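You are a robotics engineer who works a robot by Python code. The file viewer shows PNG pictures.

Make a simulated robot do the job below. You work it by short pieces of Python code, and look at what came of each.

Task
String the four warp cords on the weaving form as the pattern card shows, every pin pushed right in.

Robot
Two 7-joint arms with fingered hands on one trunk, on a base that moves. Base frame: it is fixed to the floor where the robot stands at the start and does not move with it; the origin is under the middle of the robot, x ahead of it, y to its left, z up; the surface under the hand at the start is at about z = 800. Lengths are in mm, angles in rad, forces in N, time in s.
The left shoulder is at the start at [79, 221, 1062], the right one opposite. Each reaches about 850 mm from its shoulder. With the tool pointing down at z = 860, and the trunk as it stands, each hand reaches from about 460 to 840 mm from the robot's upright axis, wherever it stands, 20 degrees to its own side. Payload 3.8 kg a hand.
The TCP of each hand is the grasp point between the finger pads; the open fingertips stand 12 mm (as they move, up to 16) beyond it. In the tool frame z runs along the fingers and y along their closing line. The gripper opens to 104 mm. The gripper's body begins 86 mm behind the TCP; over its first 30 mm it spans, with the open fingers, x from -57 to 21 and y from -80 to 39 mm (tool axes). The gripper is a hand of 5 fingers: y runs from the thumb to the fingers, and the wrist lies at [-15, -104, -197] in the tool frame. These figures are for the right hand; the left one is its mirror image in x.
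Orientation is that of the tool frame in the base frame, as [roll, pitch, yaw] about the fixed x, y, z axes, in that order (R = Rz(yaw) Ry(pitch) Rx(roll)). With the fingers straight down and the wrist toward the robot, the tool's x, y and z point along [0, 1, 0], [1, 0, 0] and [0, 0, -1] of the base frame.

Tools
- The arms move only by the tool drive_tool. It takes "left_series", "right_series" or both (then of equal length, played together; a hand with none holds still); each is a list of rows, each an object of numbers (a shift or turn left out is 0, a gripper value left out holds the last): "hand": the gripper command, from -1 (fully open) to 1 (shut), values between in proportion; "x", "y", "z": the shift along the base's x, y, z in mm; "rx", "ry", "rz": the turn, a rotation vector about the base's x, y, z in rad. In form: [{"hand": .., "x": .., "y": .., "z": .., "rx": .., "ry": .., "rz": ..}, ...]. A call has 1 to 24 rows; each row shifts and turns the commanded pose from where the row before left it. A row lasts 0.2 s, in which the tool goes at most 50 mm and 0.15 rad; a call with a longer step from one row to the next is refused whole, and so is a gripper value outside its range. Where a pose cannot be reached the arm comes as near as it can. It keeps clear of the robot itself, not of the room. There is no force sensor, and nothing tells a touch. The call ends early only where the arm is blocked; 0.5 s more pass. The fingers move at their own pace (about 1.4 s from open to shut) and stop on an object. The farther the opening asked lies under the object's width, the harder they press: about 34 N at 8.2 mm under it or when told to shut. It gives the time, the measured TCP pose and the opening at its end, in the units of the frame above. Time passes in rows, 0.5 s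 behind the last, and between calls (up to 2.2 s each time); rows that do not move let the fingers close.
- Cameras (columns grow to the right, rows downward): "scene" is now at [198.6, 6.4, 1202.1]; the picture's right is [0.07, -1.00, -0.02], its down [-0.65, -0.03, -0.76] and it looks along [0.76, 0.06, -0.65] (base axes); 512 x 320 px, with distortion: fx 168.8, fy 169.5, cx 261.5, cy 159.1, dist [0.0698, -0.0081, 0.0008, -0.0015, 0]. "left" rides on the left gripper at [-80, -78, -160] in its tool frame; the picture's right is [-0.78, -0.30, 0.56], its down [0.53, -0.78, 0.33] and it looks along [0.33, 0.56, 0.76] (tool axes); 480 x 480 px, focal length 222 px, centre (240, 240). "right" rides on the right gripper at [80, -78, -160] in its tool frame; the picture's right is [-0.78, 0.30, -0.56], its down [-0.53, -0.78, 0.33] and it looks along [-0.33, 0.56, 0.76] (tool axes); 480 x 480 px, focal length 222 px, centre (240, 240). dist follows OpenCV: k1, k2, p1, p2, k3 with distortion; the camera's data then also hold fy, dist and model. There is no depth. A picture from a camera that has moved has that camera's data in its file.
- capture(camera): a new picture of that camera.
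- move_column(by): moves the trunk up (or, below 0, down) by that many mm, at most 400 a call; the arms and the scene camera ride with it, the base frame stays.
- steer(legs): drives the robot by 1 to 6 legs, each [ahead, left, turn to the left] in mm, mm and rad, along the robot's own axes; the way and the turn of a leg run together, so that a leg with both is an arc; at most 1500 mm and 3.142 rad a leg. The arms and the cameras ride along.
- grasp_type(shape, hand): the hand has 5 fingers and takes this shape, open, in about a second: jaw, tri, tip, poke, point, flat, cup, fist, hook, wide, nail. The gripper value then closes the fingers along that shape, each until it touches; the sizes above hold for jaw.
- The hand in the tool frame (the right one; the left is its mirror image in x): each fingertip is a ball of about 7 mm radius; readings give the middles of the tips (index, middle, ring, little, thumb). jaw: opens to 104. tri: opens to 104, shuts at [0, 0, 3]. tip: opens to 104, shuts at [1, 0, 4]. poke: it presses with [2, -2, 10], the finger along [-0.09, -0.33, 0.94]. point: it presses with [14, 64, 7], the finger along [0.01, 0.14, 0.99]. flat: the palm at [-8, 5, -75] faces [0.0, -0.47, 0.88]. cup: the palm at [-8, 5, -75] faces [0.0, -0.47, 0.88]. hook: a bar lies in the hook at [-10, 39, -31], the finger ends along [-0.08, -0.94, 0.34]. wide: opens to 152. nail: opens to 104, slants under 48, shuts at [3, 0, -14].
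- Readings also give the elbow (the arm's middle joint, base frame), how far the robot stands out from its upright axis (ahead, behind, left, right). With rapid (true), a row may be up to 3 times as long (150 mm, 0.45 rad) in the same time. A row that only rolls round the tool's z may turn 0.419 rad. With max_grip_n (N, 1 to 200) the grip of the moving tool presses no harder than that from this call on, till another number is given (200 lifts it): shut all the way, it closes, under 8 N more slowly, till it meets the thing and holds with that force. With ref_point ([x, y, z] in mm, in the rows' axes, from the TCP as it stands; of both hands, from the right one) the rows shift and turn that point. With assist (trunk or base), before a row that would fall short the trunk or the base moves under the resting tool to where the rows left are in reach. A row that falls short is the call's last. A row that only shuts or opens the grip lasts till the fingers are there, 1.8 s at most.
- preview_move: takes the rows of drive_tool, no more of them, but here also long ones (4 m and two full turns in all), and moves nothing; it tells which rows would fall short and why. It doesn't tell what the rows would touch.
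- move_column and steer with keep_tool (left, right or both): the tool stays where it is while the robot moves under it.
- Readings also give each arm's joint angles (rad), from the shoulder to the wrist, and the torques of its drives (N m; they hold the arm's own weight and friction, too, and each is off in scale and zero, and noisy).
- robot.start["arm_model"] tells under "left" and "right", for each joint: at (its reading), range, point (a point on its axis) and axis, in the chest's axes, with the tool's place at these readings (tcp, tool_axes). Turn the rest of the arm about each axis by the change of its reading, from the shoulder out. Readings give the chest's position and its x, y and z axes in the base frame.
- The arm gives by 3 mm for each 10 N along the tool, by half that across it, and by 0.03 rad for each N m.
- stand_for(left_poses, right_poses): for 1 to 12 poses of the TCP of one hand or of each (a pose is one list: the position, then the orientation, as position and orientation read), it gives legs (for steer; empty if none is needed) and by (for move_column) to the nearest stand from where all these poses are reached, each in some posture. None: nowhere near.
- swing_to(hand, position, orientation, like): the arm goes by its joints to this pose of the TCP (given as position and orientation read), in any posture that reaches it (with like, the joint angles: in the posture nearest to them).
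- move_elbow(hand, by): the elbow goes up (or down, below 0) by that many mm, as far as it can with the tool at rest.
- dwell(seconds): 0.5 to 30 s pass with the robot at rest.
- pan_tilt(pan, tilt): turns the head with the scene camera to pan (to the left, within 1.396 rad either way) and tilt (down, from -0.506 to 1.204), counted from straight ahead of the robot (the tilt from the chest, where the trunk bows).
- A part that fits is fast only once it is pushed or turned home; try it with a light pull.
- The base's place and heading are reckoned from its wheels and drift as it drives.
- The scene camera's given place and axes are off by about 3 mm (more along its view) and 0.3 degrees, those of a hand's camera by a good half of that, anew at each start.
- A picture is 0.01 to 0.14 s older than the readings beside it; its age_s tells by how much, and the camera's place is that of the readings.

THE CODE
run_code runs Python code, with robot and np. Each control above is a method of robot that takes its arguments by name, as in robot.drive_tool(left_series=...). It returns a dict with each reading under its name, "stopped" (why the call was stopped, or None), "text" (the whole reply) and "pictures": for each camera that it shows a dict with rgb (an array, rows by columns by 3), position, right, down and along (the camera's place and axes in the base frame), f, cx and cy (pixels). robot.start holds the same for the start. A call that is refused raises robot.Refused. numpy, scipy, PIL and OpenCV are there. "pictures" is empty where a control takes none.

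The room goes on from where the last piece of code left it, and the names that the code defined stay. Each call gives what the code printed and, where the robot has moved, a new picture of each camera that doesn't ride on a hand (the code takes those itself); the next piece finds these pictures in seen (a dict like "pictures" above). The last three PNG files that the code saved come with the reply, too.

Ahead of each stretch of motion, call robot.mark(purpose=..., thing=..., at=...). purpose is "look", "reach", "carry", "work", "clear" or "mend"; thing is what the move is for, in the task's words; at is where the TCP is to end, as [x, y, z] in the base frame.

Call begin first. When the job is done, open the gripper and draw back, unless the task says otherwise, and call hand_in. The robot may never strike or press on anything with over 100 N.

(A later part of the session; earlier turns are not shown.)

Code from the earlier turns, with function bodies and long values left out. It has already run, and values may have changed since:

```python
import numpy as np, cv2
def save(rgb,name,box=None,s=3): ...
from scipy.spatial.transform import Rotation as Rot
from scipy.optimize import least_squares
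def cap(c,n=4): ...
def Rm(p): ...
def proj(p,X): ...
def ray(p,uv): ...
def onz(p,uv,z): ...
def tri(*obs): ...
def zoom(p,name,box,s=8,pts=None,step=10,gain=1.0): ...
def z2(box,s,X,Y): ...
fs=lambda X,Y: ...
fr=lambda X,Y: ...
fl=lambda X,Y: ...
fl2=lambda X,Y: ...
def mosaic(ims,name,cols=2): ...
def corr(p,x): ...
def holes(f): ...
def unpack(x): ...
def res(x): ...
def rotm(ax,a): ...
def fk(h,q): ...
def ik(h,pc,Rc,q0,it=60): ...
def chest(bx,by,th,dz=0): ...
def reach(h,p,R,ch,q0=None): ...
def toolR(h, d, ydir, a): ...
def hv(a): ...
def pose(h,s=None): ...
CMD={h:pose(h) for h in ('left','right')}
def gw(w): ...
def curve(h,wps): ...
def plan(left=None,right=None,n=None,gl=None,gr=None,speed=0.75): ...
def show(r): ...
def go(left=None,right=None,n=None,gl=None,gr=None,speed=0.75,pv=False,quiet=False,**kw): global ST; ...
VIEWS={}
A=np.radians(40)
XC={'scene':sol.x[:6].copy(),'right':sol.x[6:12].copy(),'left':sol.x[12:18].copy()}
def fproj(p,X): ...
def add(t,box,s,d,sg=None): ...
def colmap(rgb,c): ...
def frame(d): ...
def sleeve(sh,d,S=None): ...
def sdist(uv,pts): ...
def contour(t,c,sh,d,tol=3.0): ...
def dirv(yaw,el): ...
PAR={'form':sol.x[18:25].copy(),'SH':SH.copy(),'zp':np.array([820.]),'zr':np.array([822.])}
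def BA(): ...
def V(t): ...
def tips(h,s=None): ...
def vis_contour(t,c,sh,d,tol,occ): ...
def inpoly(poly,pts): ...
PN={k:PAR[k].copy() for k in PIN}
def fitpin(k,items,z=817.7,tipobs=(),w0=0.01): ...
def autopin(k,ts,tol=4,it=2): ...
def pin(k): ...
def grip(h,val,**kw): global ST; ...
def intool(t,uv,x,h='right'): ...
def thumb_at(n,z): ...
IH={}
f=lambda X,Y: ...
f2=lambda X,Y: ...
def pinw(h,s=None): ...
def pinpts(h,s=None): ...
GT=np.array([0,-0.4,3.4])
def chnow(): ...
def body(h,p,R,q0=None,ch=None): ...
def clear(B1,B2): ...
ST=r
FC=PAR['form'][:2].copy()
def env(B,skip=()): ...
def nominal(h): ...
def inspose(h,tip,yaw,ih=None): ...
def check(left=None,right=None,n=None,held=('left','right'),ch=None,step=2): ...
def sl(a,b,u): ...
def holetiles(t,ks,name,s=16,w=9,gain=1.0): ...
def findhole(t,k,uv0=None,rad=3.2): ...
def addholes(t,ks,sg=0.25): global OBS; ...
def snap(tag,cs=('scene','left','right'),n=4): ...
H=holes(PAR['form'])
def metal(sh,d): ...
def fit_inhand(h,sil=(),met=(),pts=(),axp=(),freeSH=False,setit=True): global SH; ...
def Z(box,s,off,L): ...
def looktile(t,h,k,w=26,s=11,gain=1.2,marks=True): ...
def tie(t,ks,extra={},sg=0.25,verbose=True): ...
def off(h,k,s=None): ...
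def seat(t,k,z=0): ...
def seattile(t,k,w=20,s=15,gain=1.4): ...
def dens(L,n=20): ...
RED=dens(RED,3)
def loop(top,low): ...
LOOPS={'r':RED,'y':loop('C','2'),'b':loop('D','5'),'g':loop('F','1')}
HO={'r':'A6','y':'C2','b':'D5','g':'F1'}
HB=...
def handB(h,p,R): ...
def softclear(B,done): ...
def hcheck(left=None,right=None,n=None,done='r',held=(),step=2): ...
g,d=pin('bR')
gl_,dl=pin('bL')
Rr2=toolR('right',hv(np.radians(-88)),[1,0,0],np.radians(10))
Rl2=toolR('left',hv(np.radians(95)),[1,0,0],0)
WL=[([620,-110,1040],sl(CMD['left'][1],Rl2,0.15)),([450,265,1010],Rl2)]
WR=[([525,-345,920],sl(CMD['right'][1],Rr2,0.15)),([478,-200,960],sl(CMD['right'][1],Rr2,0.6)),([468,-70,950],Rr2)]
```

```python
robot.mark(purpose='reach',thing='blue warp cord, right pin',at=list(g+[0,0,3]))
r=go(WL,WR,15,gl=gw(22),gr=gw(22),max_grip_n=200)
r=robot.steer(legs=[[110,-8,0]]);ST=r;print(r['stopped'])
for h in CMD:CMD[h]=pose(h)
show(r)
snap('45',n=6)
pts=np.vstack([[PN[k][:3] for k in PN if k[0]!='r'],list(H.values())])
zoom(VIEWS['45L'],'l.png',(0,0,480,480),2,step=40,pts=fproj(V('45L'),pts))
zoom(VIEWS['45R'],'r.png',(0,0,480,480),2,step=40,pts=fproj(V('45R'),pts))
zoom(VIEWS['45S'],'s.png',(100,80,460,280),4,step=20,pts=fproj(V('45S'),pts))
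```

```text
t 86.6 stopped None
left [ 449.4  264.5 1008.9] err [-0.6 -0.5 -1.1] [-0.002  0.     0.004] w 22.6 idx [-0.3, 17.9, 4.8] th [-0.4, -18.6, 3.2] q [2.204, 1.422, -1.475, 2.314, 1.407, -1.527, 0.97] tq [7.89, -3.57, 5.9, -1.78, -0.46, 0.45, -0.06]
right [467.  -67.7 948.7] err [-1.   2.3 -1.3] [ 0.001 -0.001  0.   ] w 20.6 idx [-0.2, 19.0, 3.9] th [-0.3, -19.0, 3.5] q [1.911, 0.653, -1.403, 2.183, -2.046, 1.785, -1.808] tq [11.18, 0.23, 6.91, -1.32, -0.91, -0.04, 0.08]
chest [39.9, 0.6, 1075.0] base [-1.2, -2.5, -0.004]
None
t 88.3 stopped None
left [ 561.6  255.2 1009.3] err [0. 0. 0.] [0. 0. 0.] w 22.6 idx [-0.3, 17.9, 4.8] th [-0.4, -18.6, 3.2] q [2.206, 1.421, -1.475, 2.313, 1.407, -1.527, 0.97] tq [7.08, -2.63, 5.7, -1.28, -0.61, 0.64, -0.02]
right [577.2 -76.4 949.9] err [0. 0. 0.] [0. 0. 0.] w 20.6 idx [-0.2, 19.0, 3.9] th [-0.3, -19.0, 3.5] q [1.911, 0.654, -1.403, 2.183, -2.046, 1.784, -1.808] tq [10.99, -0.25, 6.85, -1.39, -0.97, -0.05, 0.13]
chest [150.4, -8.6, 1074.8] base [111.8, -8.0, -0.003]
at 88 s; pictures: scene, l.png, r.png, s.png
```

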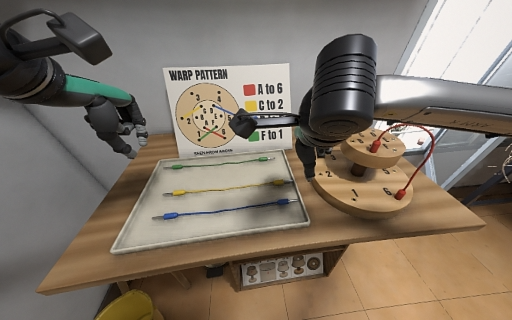

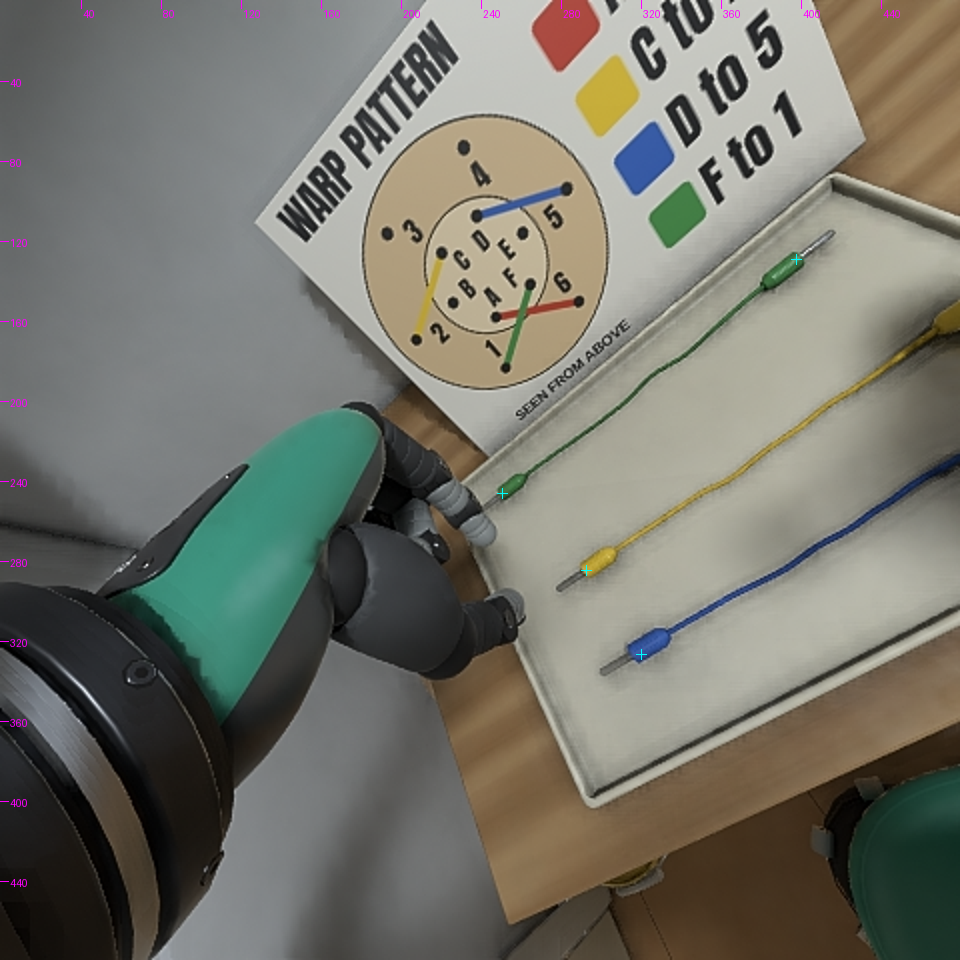

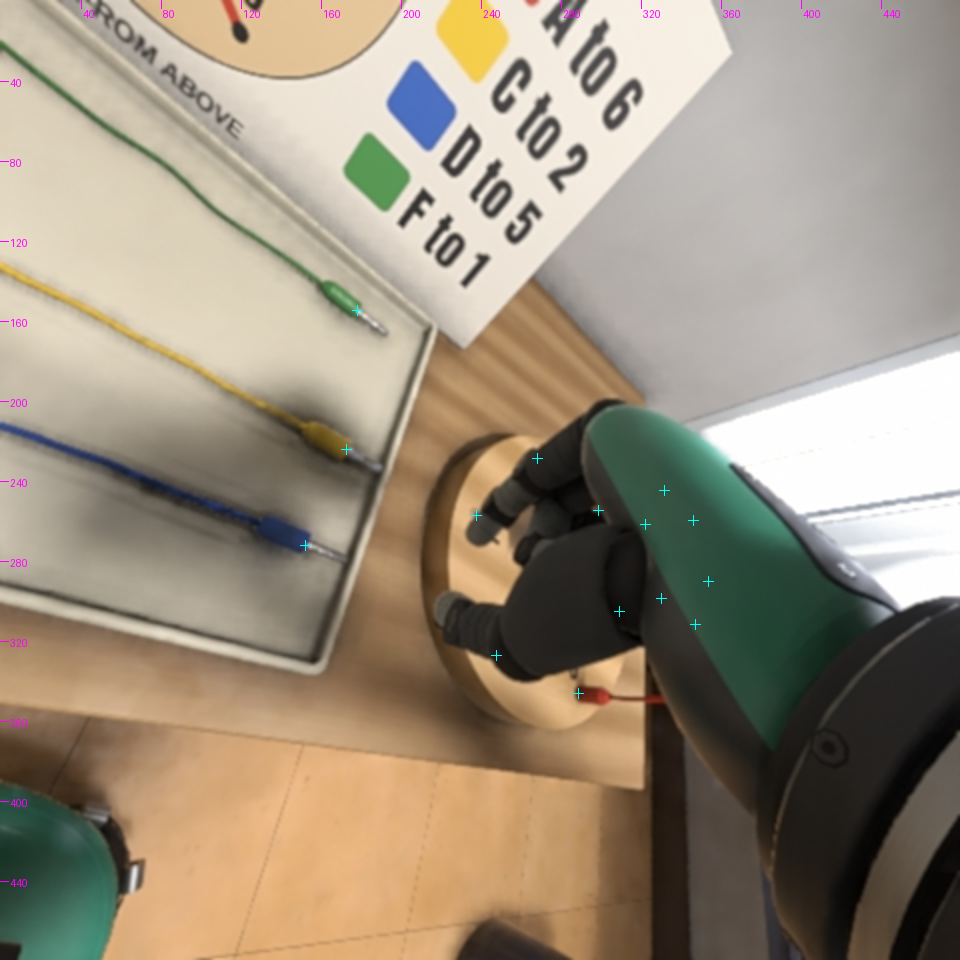

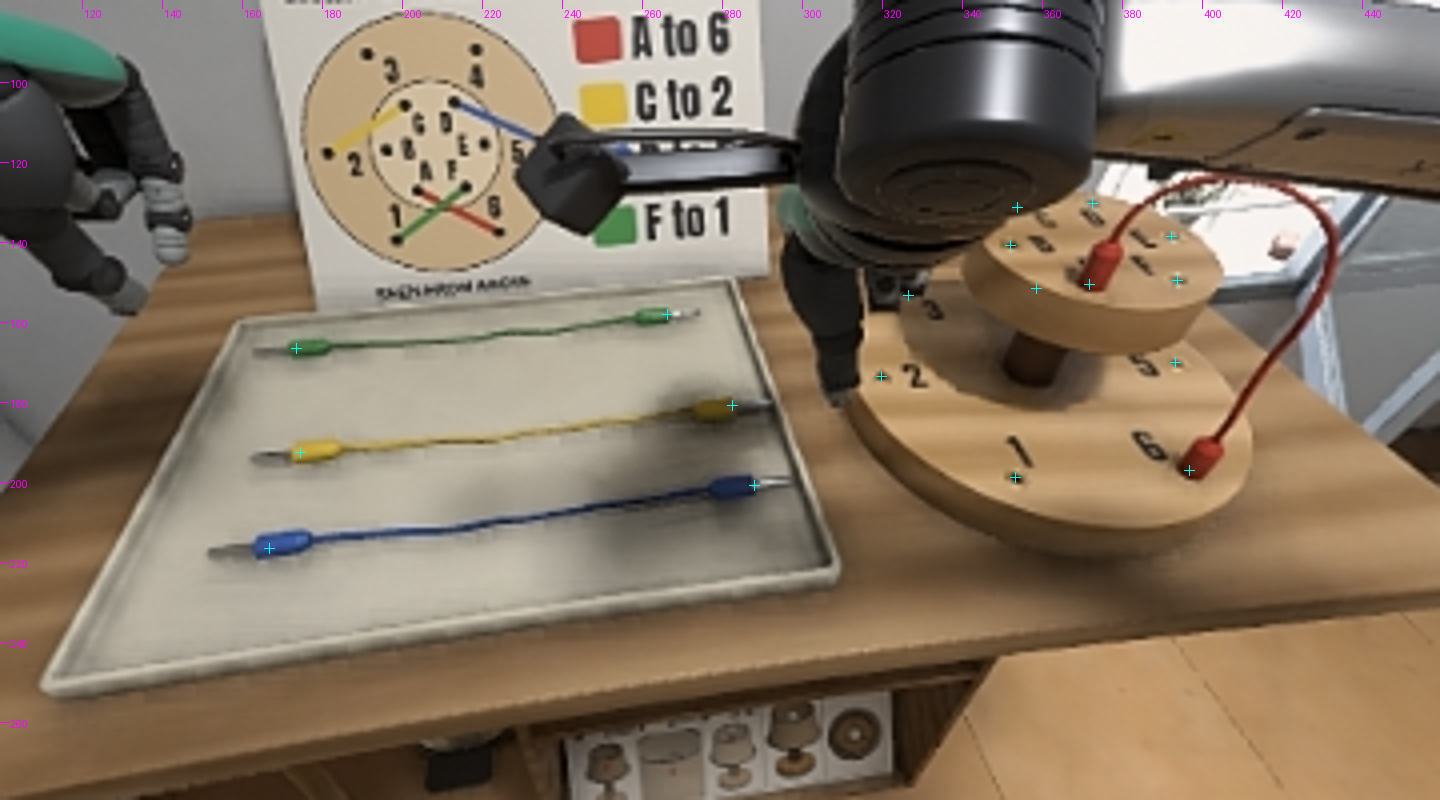

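```python
for k in ('bL','yL','gL'):autopin(k,['45L','45S'])
for k in ('bR','yR'):autopin(k,['45R','45S'])
autopin('gR',['45R','45L','45S'])
def refit_form(items,sg=0.25):
    global H,FC
    ob=[(t,k,findhole(t,k)) for t,ks in items for k in ks];ts=[t for t,_ in items];f0=PAR['form'].copy()
    def f(x):
        F=f0.copy();F[:3]+=x[:3];Hh=holes(F);C={t:corr(VIEWS[t],XC[VIEWS[t]['cam']]+x[3+6*i:9+6*i]) for i,t in enumerate(ts)}
        return np.concatenate([(fproj(C[t],Hh[k])[0]-uv)/sg for t,k,uv in ob]+[x[3:]/np.tile([.7,.7,.7,.0015,.0015,.0015],len(ts)),x[:3]/[3,3,.01]])
    s=least_squares(f,np.zeros(3+6*len(ts)),x_scale='jac',loss='soft_l1');PAR['form'][:3]+=s.x[:3];H=holes(PAR['form']);FC=PAR['form'][:2].copy()
    for i,t in enumerate(ts):PAR['v'+t]=s.x[3+6*i:9+6*i]
    print('form shift',s.x[:3],'res',s.fun[:2*len(ob)].round(1))
refit_form([('45S','12BF5E')],0.35)
A=np.radians(41)
g,d=pin('bR');Rp=toolR('right',d,[1,0,0],A);n_=Rp[:,1];print(g)
WR=[(g+[0,0,22]-Rp@GT,Rp)]
hcheck(None,WR,6);r=go(None,WR,6)
snap('46',('right',))
pts=np.vstack([sleeve(PN[k][:3],dirv(*PN[k][3:]))[:48:3] for k in ('bR','yR')])
zoom(VIEWS['46R'],'r.png',(180,205,290,325),8,gain=1.3,pts=fproj(V('46R'),pts))
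```

```text
bL [530.991 262.067 817.607   1.767   0.001] moved [ 1.837  5.3   -0.059 -0.035 -0.002] rms 1.69
bL [530.779 262.775 817.58    1.773   0.002] moved [-0.211  0.709 -0.027  0.006  0.001] rms 0.55
yL [602.4   274.    817.661   1.762   0.001] moved [ 0.023  1.274 -0.047 -0.006  0.   ] rms 1.31
yL [602.134 274.506 817.668   1.774   0.001] moved [-0.266  0.506  0.008  0.013  0.   ] rms 0.64
gL [707.577 327.459 817.693   1.763   0.   ] moved [-0.541  1.601 -0.033  0.009 -0.001] rms 1.52
gL [707.159 328.484 817.696   1.777   0.001] moved [-0.418  1.025  0.003  0.015  0.   ] rms 0.64
bR [591.324 -47.337 817.588  -1.387   0.001] moved [ 1.031  1.284 -0.159  0.011  0.001] rms 0.89
bR [591.374 -47.732 817.557  -1.386   0.002] moved [ 0.05  -0.395 -0.031  0.     0.001] rms 0.66
yR [661.273 -34.698 817.629  -1.394   0.   ] moved [-1.191  1.457 -0.102 -0.004 -0.022] rms 1.09
yR [661.377 -35.316 817.597  -1.404   0.001] moved [ 0.104 -0.618 -0.032 -0.009  0.001] rms 0.78
gR [766.825  18.224 817.707  -1.373  -0.001] moved [-0.607  0.294  0.09   0.001 -0.002] rms 1.15
gR [766.793  17.727 817.646  -1.386   0.001] moved [-0.032 -0.497 -0.061 -0.014  0.001] rms 0.68
form shift [-0.342 -0.427 -0.   ] res [-0.  -0.2  0.2  0.3 -0.3  0.2 -0.5  0.1  0.1 -0.5  0.6  0.2]
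[588.804 -33.97  817.557]
 0 | l [ 562.  255. 1009.] m0.20 (174, 'itip', 'table') (443, 'cam', 'r') | r [578. -72. 939.] m0.34 (104, 'ttip', 'table') (125, 'litp', 'r') (111, 'cam', 'cam') 
 2 | l [ 562.  255. 1009.] m0.20 (174, 'itip', 'table') (443, 'cam', 'r') | r [583. -54. 896.] m0.43 (61, 'ttip', 'table') (156, 'litp', 'r') (119, 'cam', 'wrist') 
 4 | l [ 562.  255. 1009.] m0.20 (174, 'itip', 'table') (443, 'cam', 'r') | r [588. -36. 853.] m0.40 (18, 'ttip', 'table') (181, 'fore', 'r') (125, 'cam', 'wrist') 
 5 | l [ 562.  255. 1009.] m0.20 (174, 'itip', 'table') (443, 'cam', 'r') | r [589. -32. 842.] m0.39 (8, 'ttip', 'table') (182, 'fore', 'r') (133, 'cam', 'wrist') 
t 89.9 stopped None
left [ 562.9  256.6 1007.5] err [ 1.3  1.4 -1.8] [-0.     0.001 -0.   ] w 22.6 idx [-0.3, 17.9, 4.8] th [-0.4, -18.6, 3.2] q [2.199, 1.422, -1.482, 2.314, 1.401, -1.522, 0.972] tq [8.37, -2.57, 6.16, -1.59, -0.42, 0.47, -0.08]
right [590.2 -31.3 841.9] err [ 1.4  0.4 -0.2] [-0.006  0.002 -0.001] w 20.6 idx [-0.2, 19.0, 3.9] th [-0.3, -19.0, 3.5] q [2.054, 0.119, -1.958, 1.897, -2.136, 1.787, -1.798] tq [12.97, 1.44, 6.84, -1.57, -0.92, 0.52, 0.19]
chest [150.8, -7.8, 1076.9] base [111.7, -8.0, -0.003]
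at 90 s; pictures: scene, r.png
```

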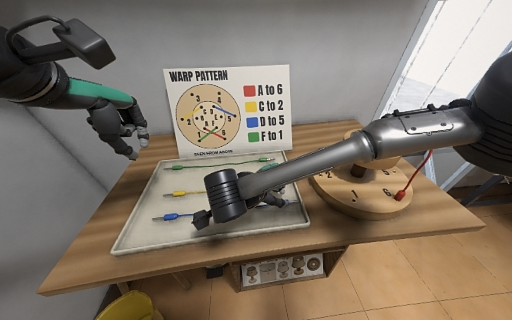

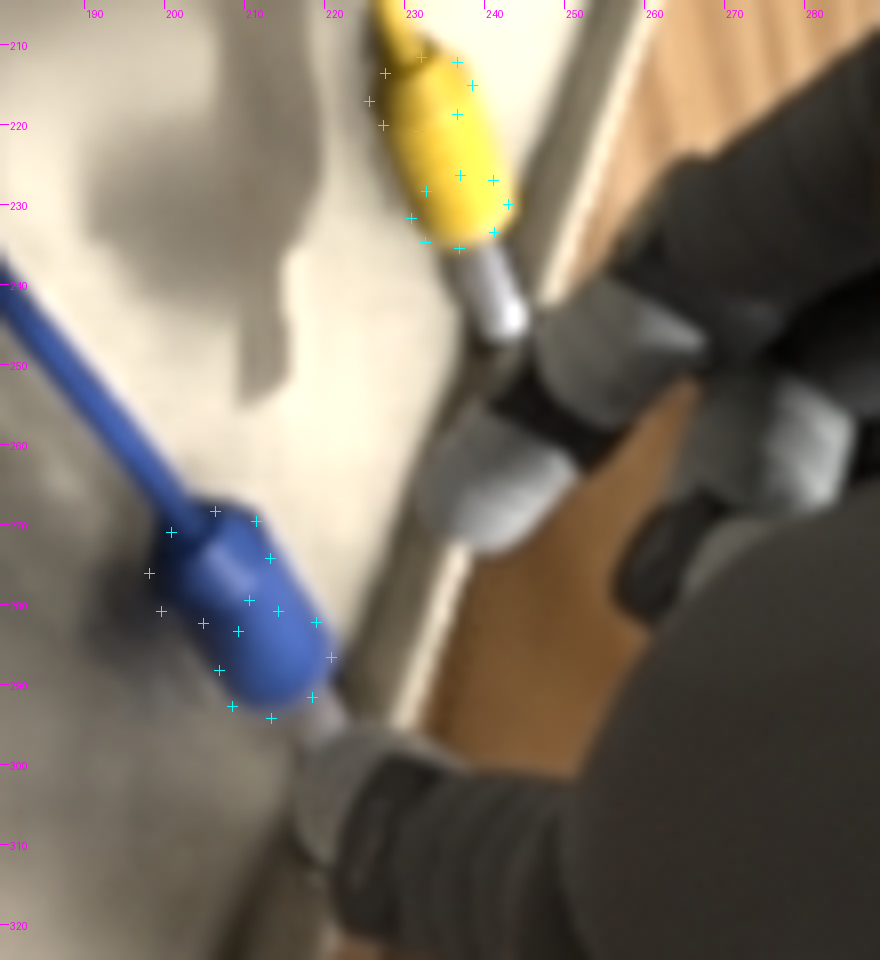

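```python
def descend(h,k,Rp,z=816.7,dn=0,dd=0,w=None,n=4):
    g,d=pin(k);e=pose(h)[0]-CMD[h][0];e[2]=0
    pg=g+[0,0,z-g[2]]-Rp@GT+Rp[:,1]*dn+d*dd-e
    r=go(**{h:[(pg,Rp)],('gl' if h=='left' else 'gr'):w},n=n)
    T=tips(h)[[0,4]];print('tips z',T[:,2],'n',(T-g)@Rp[:,1],'along',(T-g)@d)
descend('right','bR',Rp,dn=0.7)
snap('47',('right',))
r=grip('right',1,max_grip_n=15);print(tips('right')[[0,4]])
snap('48',('right',))
mosaic([zoom(VIEWS[t],None,(205,250,265,315),8,gain=1.4) for t in ('24R','47R','25R','48R')],'r.png')
```

```text
t 90.9 stopped None
left [ 562.5  256.8 1008. ] err [ 0.9  1.6 -1.3] [-0.     0.001 -0.   ] w 22.6 idx [-0.3, 17.9, 4.8] th [-0.4, -18.6, 3.2] q [2.199, 1.422, -1.482, 2.314, 1.401, -1.522, 0.972] tq [7.57, -3.02, 6.04, -1.46, -0.53, 0.54, -0.08]
right [589.5 -33.1 818.3] err [ 1.4 -1.1 -1. ] [-0.004  0.001 -0.002] w 20.6 idx [-0.2, 19.0, 3.9] th [-0.3, -19.0, 3.5] q [2.018, 0.105, -1.998, 1.883, -2.169, 1.765, -1.768] tq [11.7, 0.62, 5.77, -1.93, -0.67, 0.45, 0.18]
chest [150.3, -7.7, 1077.0] base [111.7, -8.0, -0.003]
tips z [815.46  815.901] n [ 19.832 -18.166] along [2.031 1.764]
t 91.6 stopped None
left [ 562.4  256.9 1007.8] err [ 0.8  1.7 -1.5] [-0.     0.001 -0.   ] w 22.6 idx [-0.3, 17.9, 4.8] th [-0.4, -18.6, 3.2] q [2.199, 1.422, -1.482, 2.314, 1.4, -1.52, 0.972] tq [7.83, -3.03, 6.03, -1.55, -0.48, 0.52, -0.09]
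right [590.4 -32.  818.6] err [ 2.3 -0.  -0.7] [-0.001 -0.002 -0.004] w 4.3 idx [-0.3, 12.7, 5.3] th [0.3, -12.7, 4.6] q [2.019, 0.105, -1.998, 1.883, -2.171, 1.765, -1.766] tq [11.27, 0.57, 5.55, -1.04, -0.36, 0.34, 0.16]
chest [151.0, -9.3, 1076.8] base [111.8, -8.0, -0.003]
[[603.567 -33.362 814.827]
 [578.418 -37.035 814.911]]
at 92 s; pictures: scene, r.png
```

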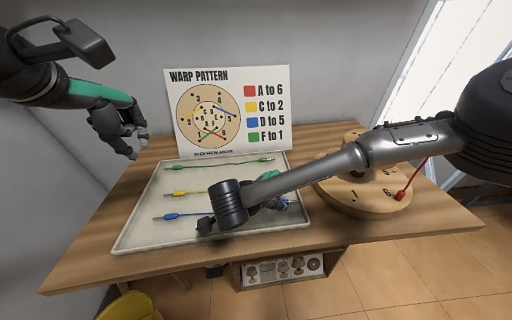

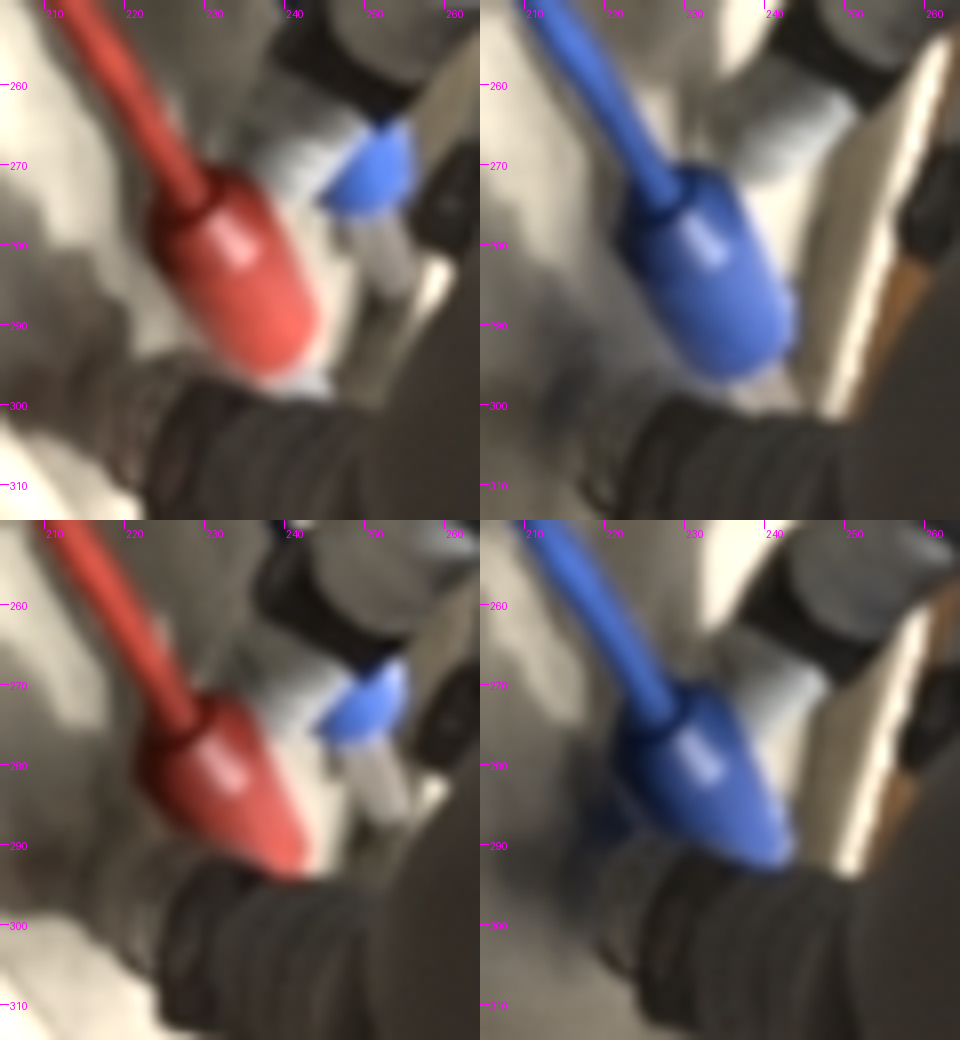

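```python
gl_,dl=pin('bL');RpL=toolR('left',dl,[1,0,0],A);back=PN['bL'][:3]-dl*32
Rr=toolR('right',-dl,[1,0,0],np.radians(-20));pr=back-dl*244;pr[2]=868
robot.mark(purpose='carry',thing='blue warp cord, right pin',at=list(pr))
WR=[(CMD['right'][0]+[0,4,20],sl(Rp,Rr,0.08)),(pr,Rr)]
r=go(None,WR,10,max_grip_n=18)
snap('49')
mosaic([zoom(VIEWS[t],None,(205,250,265,315),8,gain=1.4) for t in ('28R','49R')],'r.png')
autopin('bL',['49L','49S'])
gl_,dl=pin('bL');RpL=toolR('left',dl,[1,0,0],A)
WL=[(gl_+[0,0,22]-RpL@GT,RpL)];hcheck(WL,None,7,held=('right',));go(WL,None,7,pv=True)
```

```text
t 94.0 stopped None
left [ 562.5  256.8 1007.9] err [ 0.9  1.6 -1.4] [-0.     0.001 -0.   ] w 22.6 idx [-0.3, 17.9, 4.8] th [-0.4, -18.6, 3.2] q [2.199, 1.422, -1.482, 2.314, 1.401, -1.522, 0.972] tq [7.76, -3.47, 5.92, -1.42, -0.53, 0.46, -0.09]
right [587.5  -6.2 867.6] err [ 1.4  1.4 -0.4] [-0.002  0.005 -0.001] w 5.2 idx [0.9, 12.1, 5.6] th [0.3, -11.8, 3.0] q [1.854, 0.817, -1.677, 2.192, -2.147, 0.998, -1.66] tq [11.25, 0.17, 7.98, -0.62, -0.61, -0.5, 0.07]
chest [151.2, -9.5, 1076.7] base [111.7, -8.0, -0.003]
bL [532.24  262.527 817.851   1.813  -0.003] moved [ 1.461 -0.249  0.272  0.04  -0.005] rms 0.99
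bL [531.813 263.504 817.874   1.829  -0.003] moved [-0.427  0.977  0.023  0.017  0.   ] rms 0.6
 0 | l [559. 255. 995.] m0.17 (160, 'itip', 'table') (427, 'cam', 'r') | r [586.  -8. 868.] m0.31 (2, 'pin', 'table') (139, 'fore', 'r') (147, 'cam', 'cam') 
 2 | l [551. 252. 940.] m0.10 (105, 'itip', 'table') (367, 'cam', 'r') | r [586.  -8. 868.] m0.31 (2, 'pin', 'table') (139, 'fore', 'r') (77, 'cam', 'cam') 
 4 | l [543. 250. 884.] m0.11 (49, 'itip', 'table') (324, 'cam', 'r') | r [586.  -8. 868.] m0.31 (2, 'pin', 'table') (139, 'fore', 'r') (62, 'cam', 'cam') 
 6 | l [536. 248. 842.] m0.09 (8, 'ttip', 'table') (312, 'cam', 'r') | r [586.  -8. 868.] m0.31 (2, 'pin', 'table') (139, 'fore', 'r') (57, 'wrist', 'cam') 
7 rows every row is in reach
left fingertips at the last pose, as now bent (base frame): [[554.0, 255.0, 839.0], [540.0, 224.0, 883.0], [535.0, 229.0, 900.0], [533.0, 233.0, 912.0], [519.0, 245.0, 840.0]]
at 94 s; pictures: scene, r.png
```

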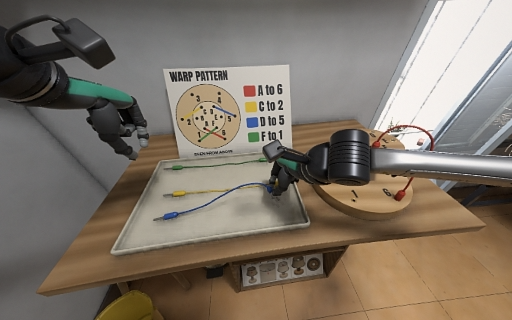

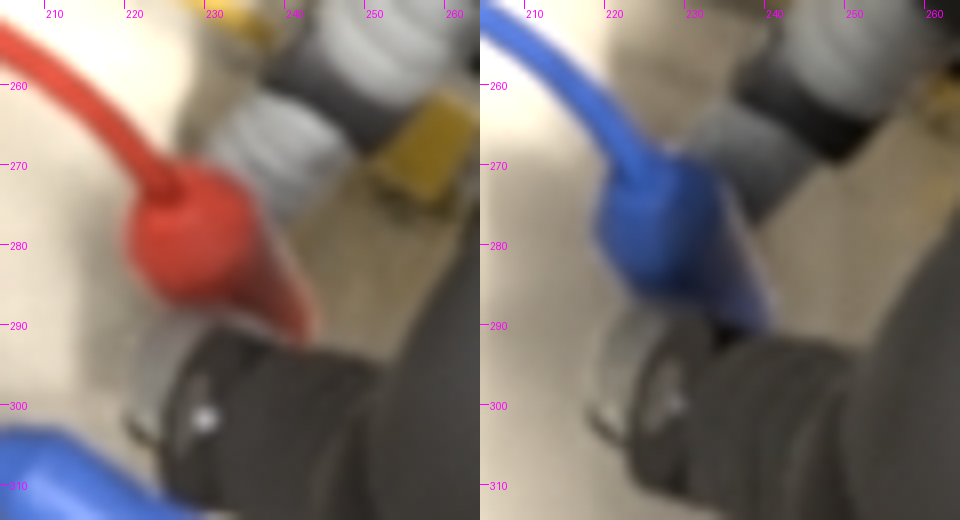

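```python
robot.mark(purpose='reach',thing='blue warp cord, left pin',at=list(gl_+[0,0,3]))
r=go(WL,None,8)
snap('50',('left',))
pts=np.vstack([sleeve(PN[k][:3],dirv(*PN[k][3:]))[:48:3] for k in ('bL','yL')])
zoom(VIEWS['50L'],'l.png',(195,205,305,325),8,gain=1.3,pts=fproj(V('50L'),pts))
x0=PN['bL'].copy();autopin('bL',['50L'],tol=3);PN['bL']=(PN['bL']+x0)/2
```

```text
t 96.8 stopped None
left [536.6 247.5 842.8] err [ 0.2 -0.4  0.4] [-0.    -0.006  0.001] w 22.6 idx [-0.3, 17.9, 4.8] th [-0.4, -18.6, 3.2] q [2.009, 0.857, -1.986, 2.33, 0.869, -2.0, 1.421] tq [10.8, -0.95, 5.2, 0.27, -0.62, -0.57, -0.04]
right [587.5  -6.6 867.9] err [ 1.4  1.  -0.1] [-0.002  0.005 -0.001] w 5.4 idx [0.9, 12.1, 5.6] th [0.2, -13.2, 3.3] q [1.862, 0.819, -1.672, 2.197, -2.138, 1.005, -1.662] tq [11.48, -0.33, 7.79, -0.55, -0.71, -0.46, 0.1]
chest [150.8, -7.4, 1073.4] base [111.7, -8.0, -0.003]
bL [532.624 262.93  817.508   1.864  -0.002] moved [ 0.811 -0.575 -0.367  0.035  0.   ] rms 1.09
bL [532.357 262.052 817.524   1.912  -0.   ] moved [-0.267 -0.878  0.017  0.048  0.002] rms 1.13
at 97 s; pictures: scene, l.png
```

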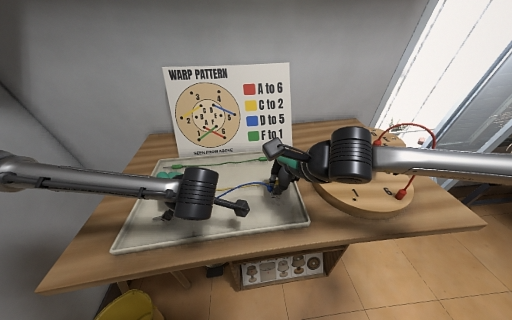

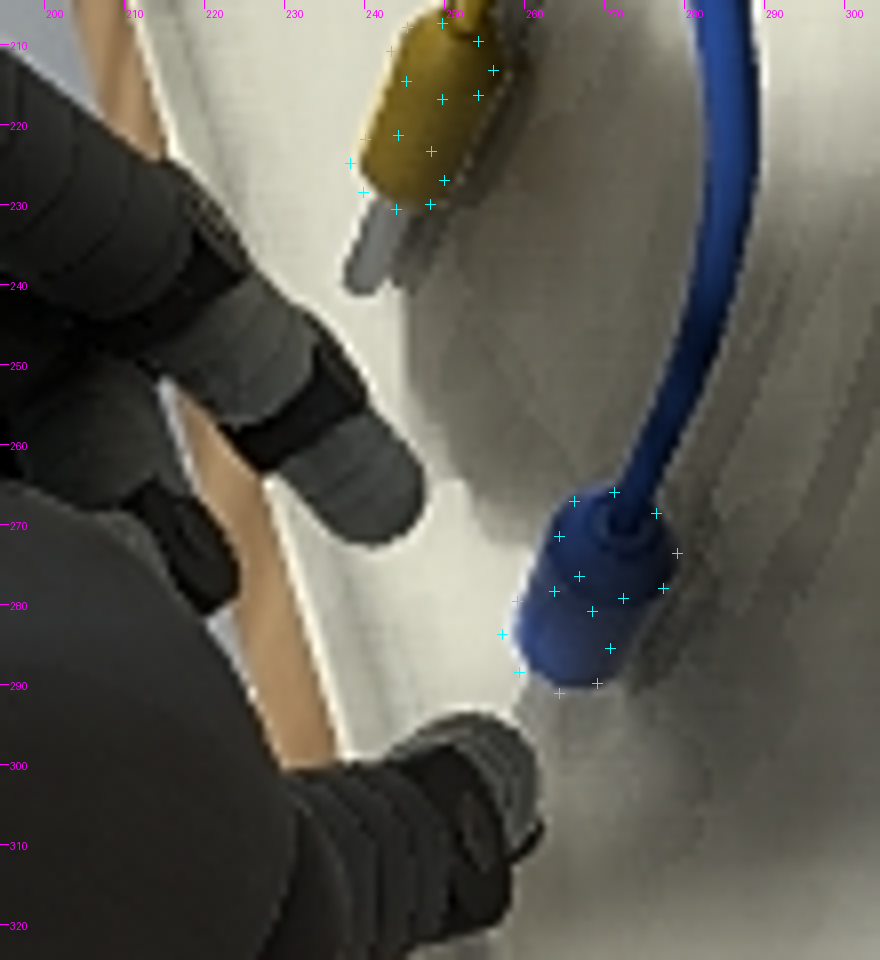

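```python
descend('left','bL',RpL,z=817.2)
snap('51',('left',))
r=grip('left',1,max_grip_n=15);print(tips('left')[[0,4]])
snap('52',('left',))
mosaic([zoom(VIEWS[t],None,(215,250,275,315),8,gain=1.5) for t in ('29L','51L','30L','52L')],'l.png')
```

```text
t 98.0 stopped None
left [537.8 246.8 818.4] err [ 0.9 -1.  -1.4] [0.002 0.003 0.002] w 22.6 idx [-0.3, 17.9, 4.8] th [0.4, -19.4, 3.5] q [2.005, 0.822, -2.066, 2.3, 0.85, -1.95, 1.47] tq [11.06, 0.09, 5.05, 1.06, -0.44, -0.51, -0.01]
right [587.4  -6.6 868. ] err [1.3 1.  0. ] [-0.002  0.005 -0.001] w 5.4 idx [0.9, 12.1, 5.6] th [0.2, -13.2, 3.3] q [1.859, 0.817, -1.674, 2.196, -2.142, 1.004, -1.662] tq [11.59, -0.16, 7.8, -0.73, -0.7, -0.46, 0.09]
chest [151.8, -8.0, 1075.4] base [111.7, -8.0, -0.003]
tips z [814.553 816.065] n [ 18.747 -18.55 ] along [-0.722  0.405]
t 98.7 stopped None
left [537.3 247.  820.3] err [ 0.4 -0.8  0.5] [0.002 0.001 0.001] w 3.0 idx [-0.1, 13.6, 5.8] th [0.6, -14.0, 4.2] q [2.005, 0.822, -2.065, 2.3, 0.85, -1.951, 1.47] tq [10.33, -0.71, 4.7, 0.92, 0.11, -0.39, -0.01]
right [588.4  -6.7 867.2] err [ 2.3  0.9 -0.8] [-0.002  0.005 -0.001] w 5.4 idx [0.9, 12.1, 5.6] th [0.2, -13.2, 3.3] q [1.859, 0.817, -1.674, 2.196, -2.142, 1.004, -1.662] tq [11.47, -0.1, 7.64, -0.48, -0.68, -0.46, 0.08]
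chest [151.9, -8.1, 1075.4] base [111.8, -8.0, -0.003]
[[549.482 254.106 815.86 ]
 [522.943 246.513 817.538]]
at 99 s; pictures: scene, l.png
```

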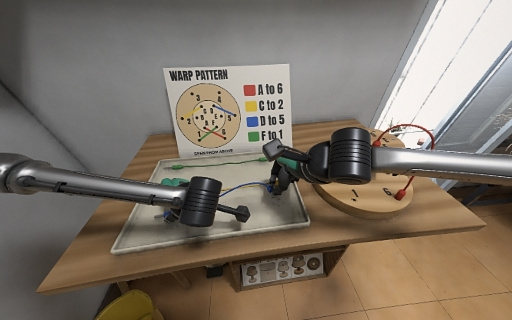

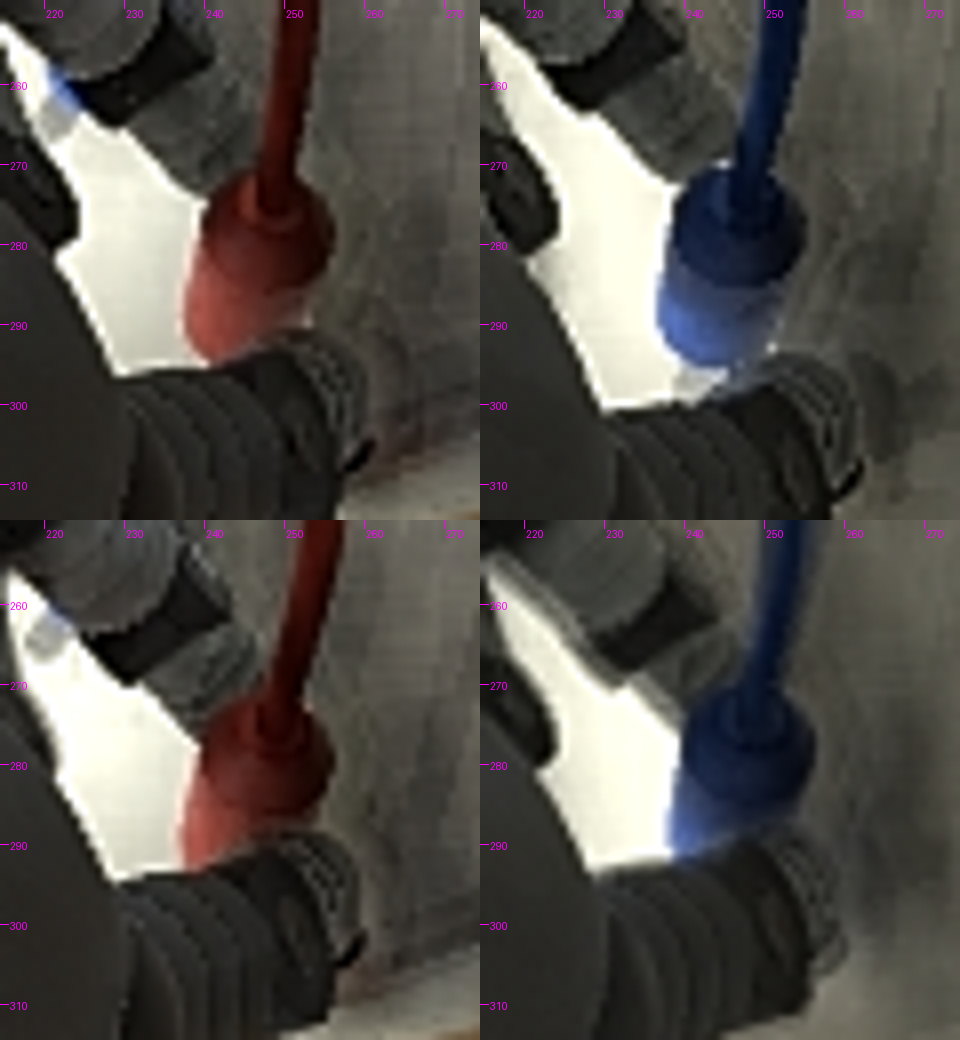

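```python
def nom(h,a):
    sg=-1 if h=='right' else 1;a=np.radians(a);d=np.array([sg*np.cos(a),0,np.sin(a)]);return GT+d*14,d
IH['left']=nom('left',48);IH['right']=nom('right',41)
pl,Rl1=inspose('left',H['D']+[0,0,8],-8);pr,Rr1=inspose('right',H['5']+[0,0,8],-27)
L0_,R0_=CMD['left'],CMD['right']
WL=[(L0_[0]+[5,-14,35],sl(L0_[1],Rl1,0.06)),([585,130,960],sl(L0_[1],Rl1,0.4)),([655,-30,1040],sl(L0_[1],Rl1,0.75)),([705,-185,1050],Rl1)]
WR=[(R0_[0]+[5,-8,40],sl(R0_[1],Rr1,0.06)),([625,-70,1020],sl(R0_[1],Rr1,0.4)),([690,-210,1085],sl(R0_[1],Rr1,0.75)),([712,-362,1040],Rr1)]
hcheck(WL,WR,20,held=('left','right'),step=1);go(WL,WR,20,pv=True)
```

```text
0 | l [538. 244. 830.] m0.10 (-6, 'pin', 'table') (312, 'cam', 'r') | r [587.  -9. 878.] m0.30 (10, 'pin', 'table') (141, 'wrist', 'r') (68, 'cam', 'thumb') span 240
 1 | l [541. 235. 852.] m0.12 (13, 'pin', 'table') (303, 'cam', 'r') | r [589. -13. 898.] m0.29 (30, 'pin', 'table') (136, 'wrist', 'r') (69, 'wrist', 'cam') span 235
 2 | l [547. 221. 875.] m0.16 (32, 'pin', 'table') (294, 'cam', 'r') | r [594. -20. 923.] m0.29 (56, 'pin', 'table') (129, 'palm', 'r') (74, 'cam', 'thbase') span 228
 3 | l [554. 204. 896.] m0.18 (50, 'pin', 'table') (288, 'cam', 'r') | r [600. -29. 950.] m0.29 (82, 'pin', 'table') (119, 'palm', 'r') (77, 'cam', 'thbase') span 223
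 4 | l [562. 185. 916.] m0.21 (66, 'pin', 'table') (285, 'cam', 'r') | r [607. -41. 976.] m0.29 (96, 'litp', 'top') (111, 'palm', 'r') (82, 'cam', 'thbase') span 218
 5 | l [570. 164. 934.] m0.25 (81, 'pin', 'table') (283, 'cam', 'r') | r [615. -54. 999.] m0.31 (95, 'litp', 'top') (102, 'palm', 'r') (89, 'cam', 'thbase') span 213
 6 | l [579. 143. 950.] m0.30 (95, 'pin', 'table') (282, 'cam', 'r') | r [ 624.  -68. 1018.] m0.32 (91, 'litp', 'pinA') (95, 'palm', 'r') (95, 'cam', 'cam') span 208
 7 | l [589. 121. 966.] m0.34 (108, 'pin', 'table') (283, 'cam', 'r') | r [ 634.  -85. 1033.] m0.35 (82, 'litp', 'pinA') (85, 'litp', 'r') (97, 'cam', 'cam') span 204
 8 | l [599.  98. 982.] m0.40 (121, 'pin', 'table') (283, 'cam', 'r') | r [ 645. -105. 1048.] m0.38 (77, 'litp', 'pinA') (75, 'litp', 'r') (104, 'cam', 'cam') span 202
 9 | l [611.  73. 999.] m0.47 (135, 'pin', 'table') (283, 'cam', 'r') | r [ 657. -128. 1062.] m0.42 (78, 'litp', 'pinA') (68, 'litp', 'r') (113, 'cam', 'cam') span 201
10 | l [ 623.   47. 1014.] m0.52 (148, 'pin', 'table') (272, 'itip', 'r') | r [ 670. -153. 1073.] m0.47 (77, 'pin', 'pinA') (67, 'litp', 'r') (125, 'cam', 'cam') span 199
11 | l [ 635.   20. 1026.] m0.57 (159, 'pin', 'table') (246, 'itip', 'r') | r [ 680. -179. 1081.] m0.51 (66, 'pin', 'pinA') (68, 'lit', 'r') (138, 'cam', 'cam') span 198
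12 | l [ 646.   -7. 1036.] m0.62 (167, 'pin', 'table') (221, 'itip', 'r') | r [ 689. -204. 1085.] m0.54 (59, 'pin', 'pinA') (59, 'pin', 'r') (151, 'cam', 'cam') span 195
13 | l [ 657.  -35. 1041.] m0.67 (167, 'itip', 'top') (196, 'itip', 'r') | r [ 694. -228. 1084.] m0.56 (57, 'pin', 'pinA') (54, 'pin', 'r') (164, 'cam', 'cam') span 191
14 | l [ 667.  -63. 1044.] m0.71 (142, 'pin', 'top') (170, 'ttip', 'r') | r [ 699. -254. 1081.] m0.59 (62, 'pin', 'pinA') (55, 'pin', 'r') (173, 'itip', 'ttip') span 187
15 | l [ 677.  -92. 1046.] m0.76 (113, 'pin', 'top') (144, 'ttip', 'r') | r [ 704. -279. 1076.] m0.62 (72, 'pin', 'pinA') (63, 'thumb', 'r') (167, 'itip', 'ttip') span 183
16 | l [ 686. -121. 1048.] m0.77 (85, 'pin', 'top') (118, 'ttip', 'r') | r [ 708. -305. 1068.] m0.65 (69, 'pin', 'top') (67, 'thumb', 'r') (161, 'itip', 'ttip') span 179
17 | l [ 695. -151. 1049.] m0.69 (62, 'pin', 'top') (92, 'pin', 'r') | r [ 711. -332. 1056.] m0.68 (59, 'pin', 'top') (73, 'thumb', 'r') (156, 'itip', 'ttip') span 175
18 | l [ 702. -174. 1050.] m0.64 (53, 'pin', 'top') (76, 'pin', 'r') | r [ 712. -352. 1046.] m0.70 (56, 'pin', 'top') (81, 'thumb', 'r') (154, 'itip', 'ttip') span 173
19 | l [ 705. -185. 1050.] m0.61 (51, 'pin', 'top') (71, 'pin', 'r') | r [ 712. -362. 1040.] m0.71 (57, 'pin', 'top') (84, 'thumb', 'r') (152, 'itip', 'ttip') span 172
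20 rows every row is in reach
left fingertips at the last pose, as now bent (base frame): [[715.0, -192.0, 1048.0], [711.0, -141.0, 1088.0], [710.0, -123.0, 1081.0], [711.0, -111.0, 1077.0], [693.0, -185.0, 1047.0]]
right fingertips at the last pose, as now bent (base frame): [[726.0, -363.0, 1037.0], [688.0, -405.0, 1073.0], [680.0, -419.0, 1064.0], [673.0, -429.0, 1059.0], [703.0, -354.0, 1039.0]]
at 100 s; pictures: scene
```

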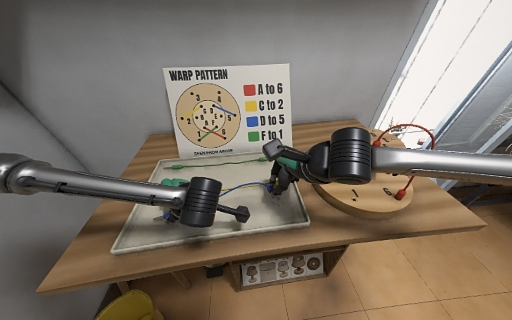

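```python
snap('52',('left',));zoom(VIEWS['52L'],'b.png',(215,250,275,315),8,gain=1.5)
robot.mark(purpose='carry',thing='blue warp cord to holes D and 5',at=list(pr))
r=go(WL,WR,21,max_grip_n=20)
snap('53',n=6)
zoom(VIEWS['53L'],'l.png',(100,100,420,420),3,step=40,pts=fproj(V('53L'),np.vstack([pinpts('right')[-1:],list(H.values())])))
zoom(VIEWS['53R'],'r.png',(0,160,320,480),3,step=40,pts=fproj(V('53R'),np.vstack([pinpts('left')[-1:],list(H.values())])))
zoom(VIEWS['53S'],'s.png',(290,40,490,230),5,step=20,pts=fproj(V('53S'),np.vstack([pinpts('right')[-1:],pinpts('left')[-1:]])))
```

```text
t 105.2 stopped None
left [ 706.9 -184.5 1049.5] err [ 1.9  0.5 -0.5] [ 0.003  0.003 -0.001] w 7.1 idx [-1.1, 10.5, 4.4] th [-0.7, -12.7, 2.6] q [1.963, 0.25, -1.417, 1.41, 1.365, -0.902, 1.379] tq [16.34, 1.51, 7.44, 0.35, -0.28, 1.09, -0.05]
right [ 713.1 -361.1 1037.8] err [ 1.1  0.9 -2.2] [-0.001  0.     0.001] w 5.5 idx [0.9, 12.1, 5.6] th [0.9, -11.8, 2.9] q [1.913, 1.511, -1.419, 1.799, -1.485, 0.798, -2.079] tq [9.03, -1.66, 8.7, -0.37, -0.26, -0.91, 0.11]
chest [152.0, -7.9, 1075.5] base [111.7, -8.0, -0.003]
at 105 s; pictures: scene, l.png, r.png, s.png
```

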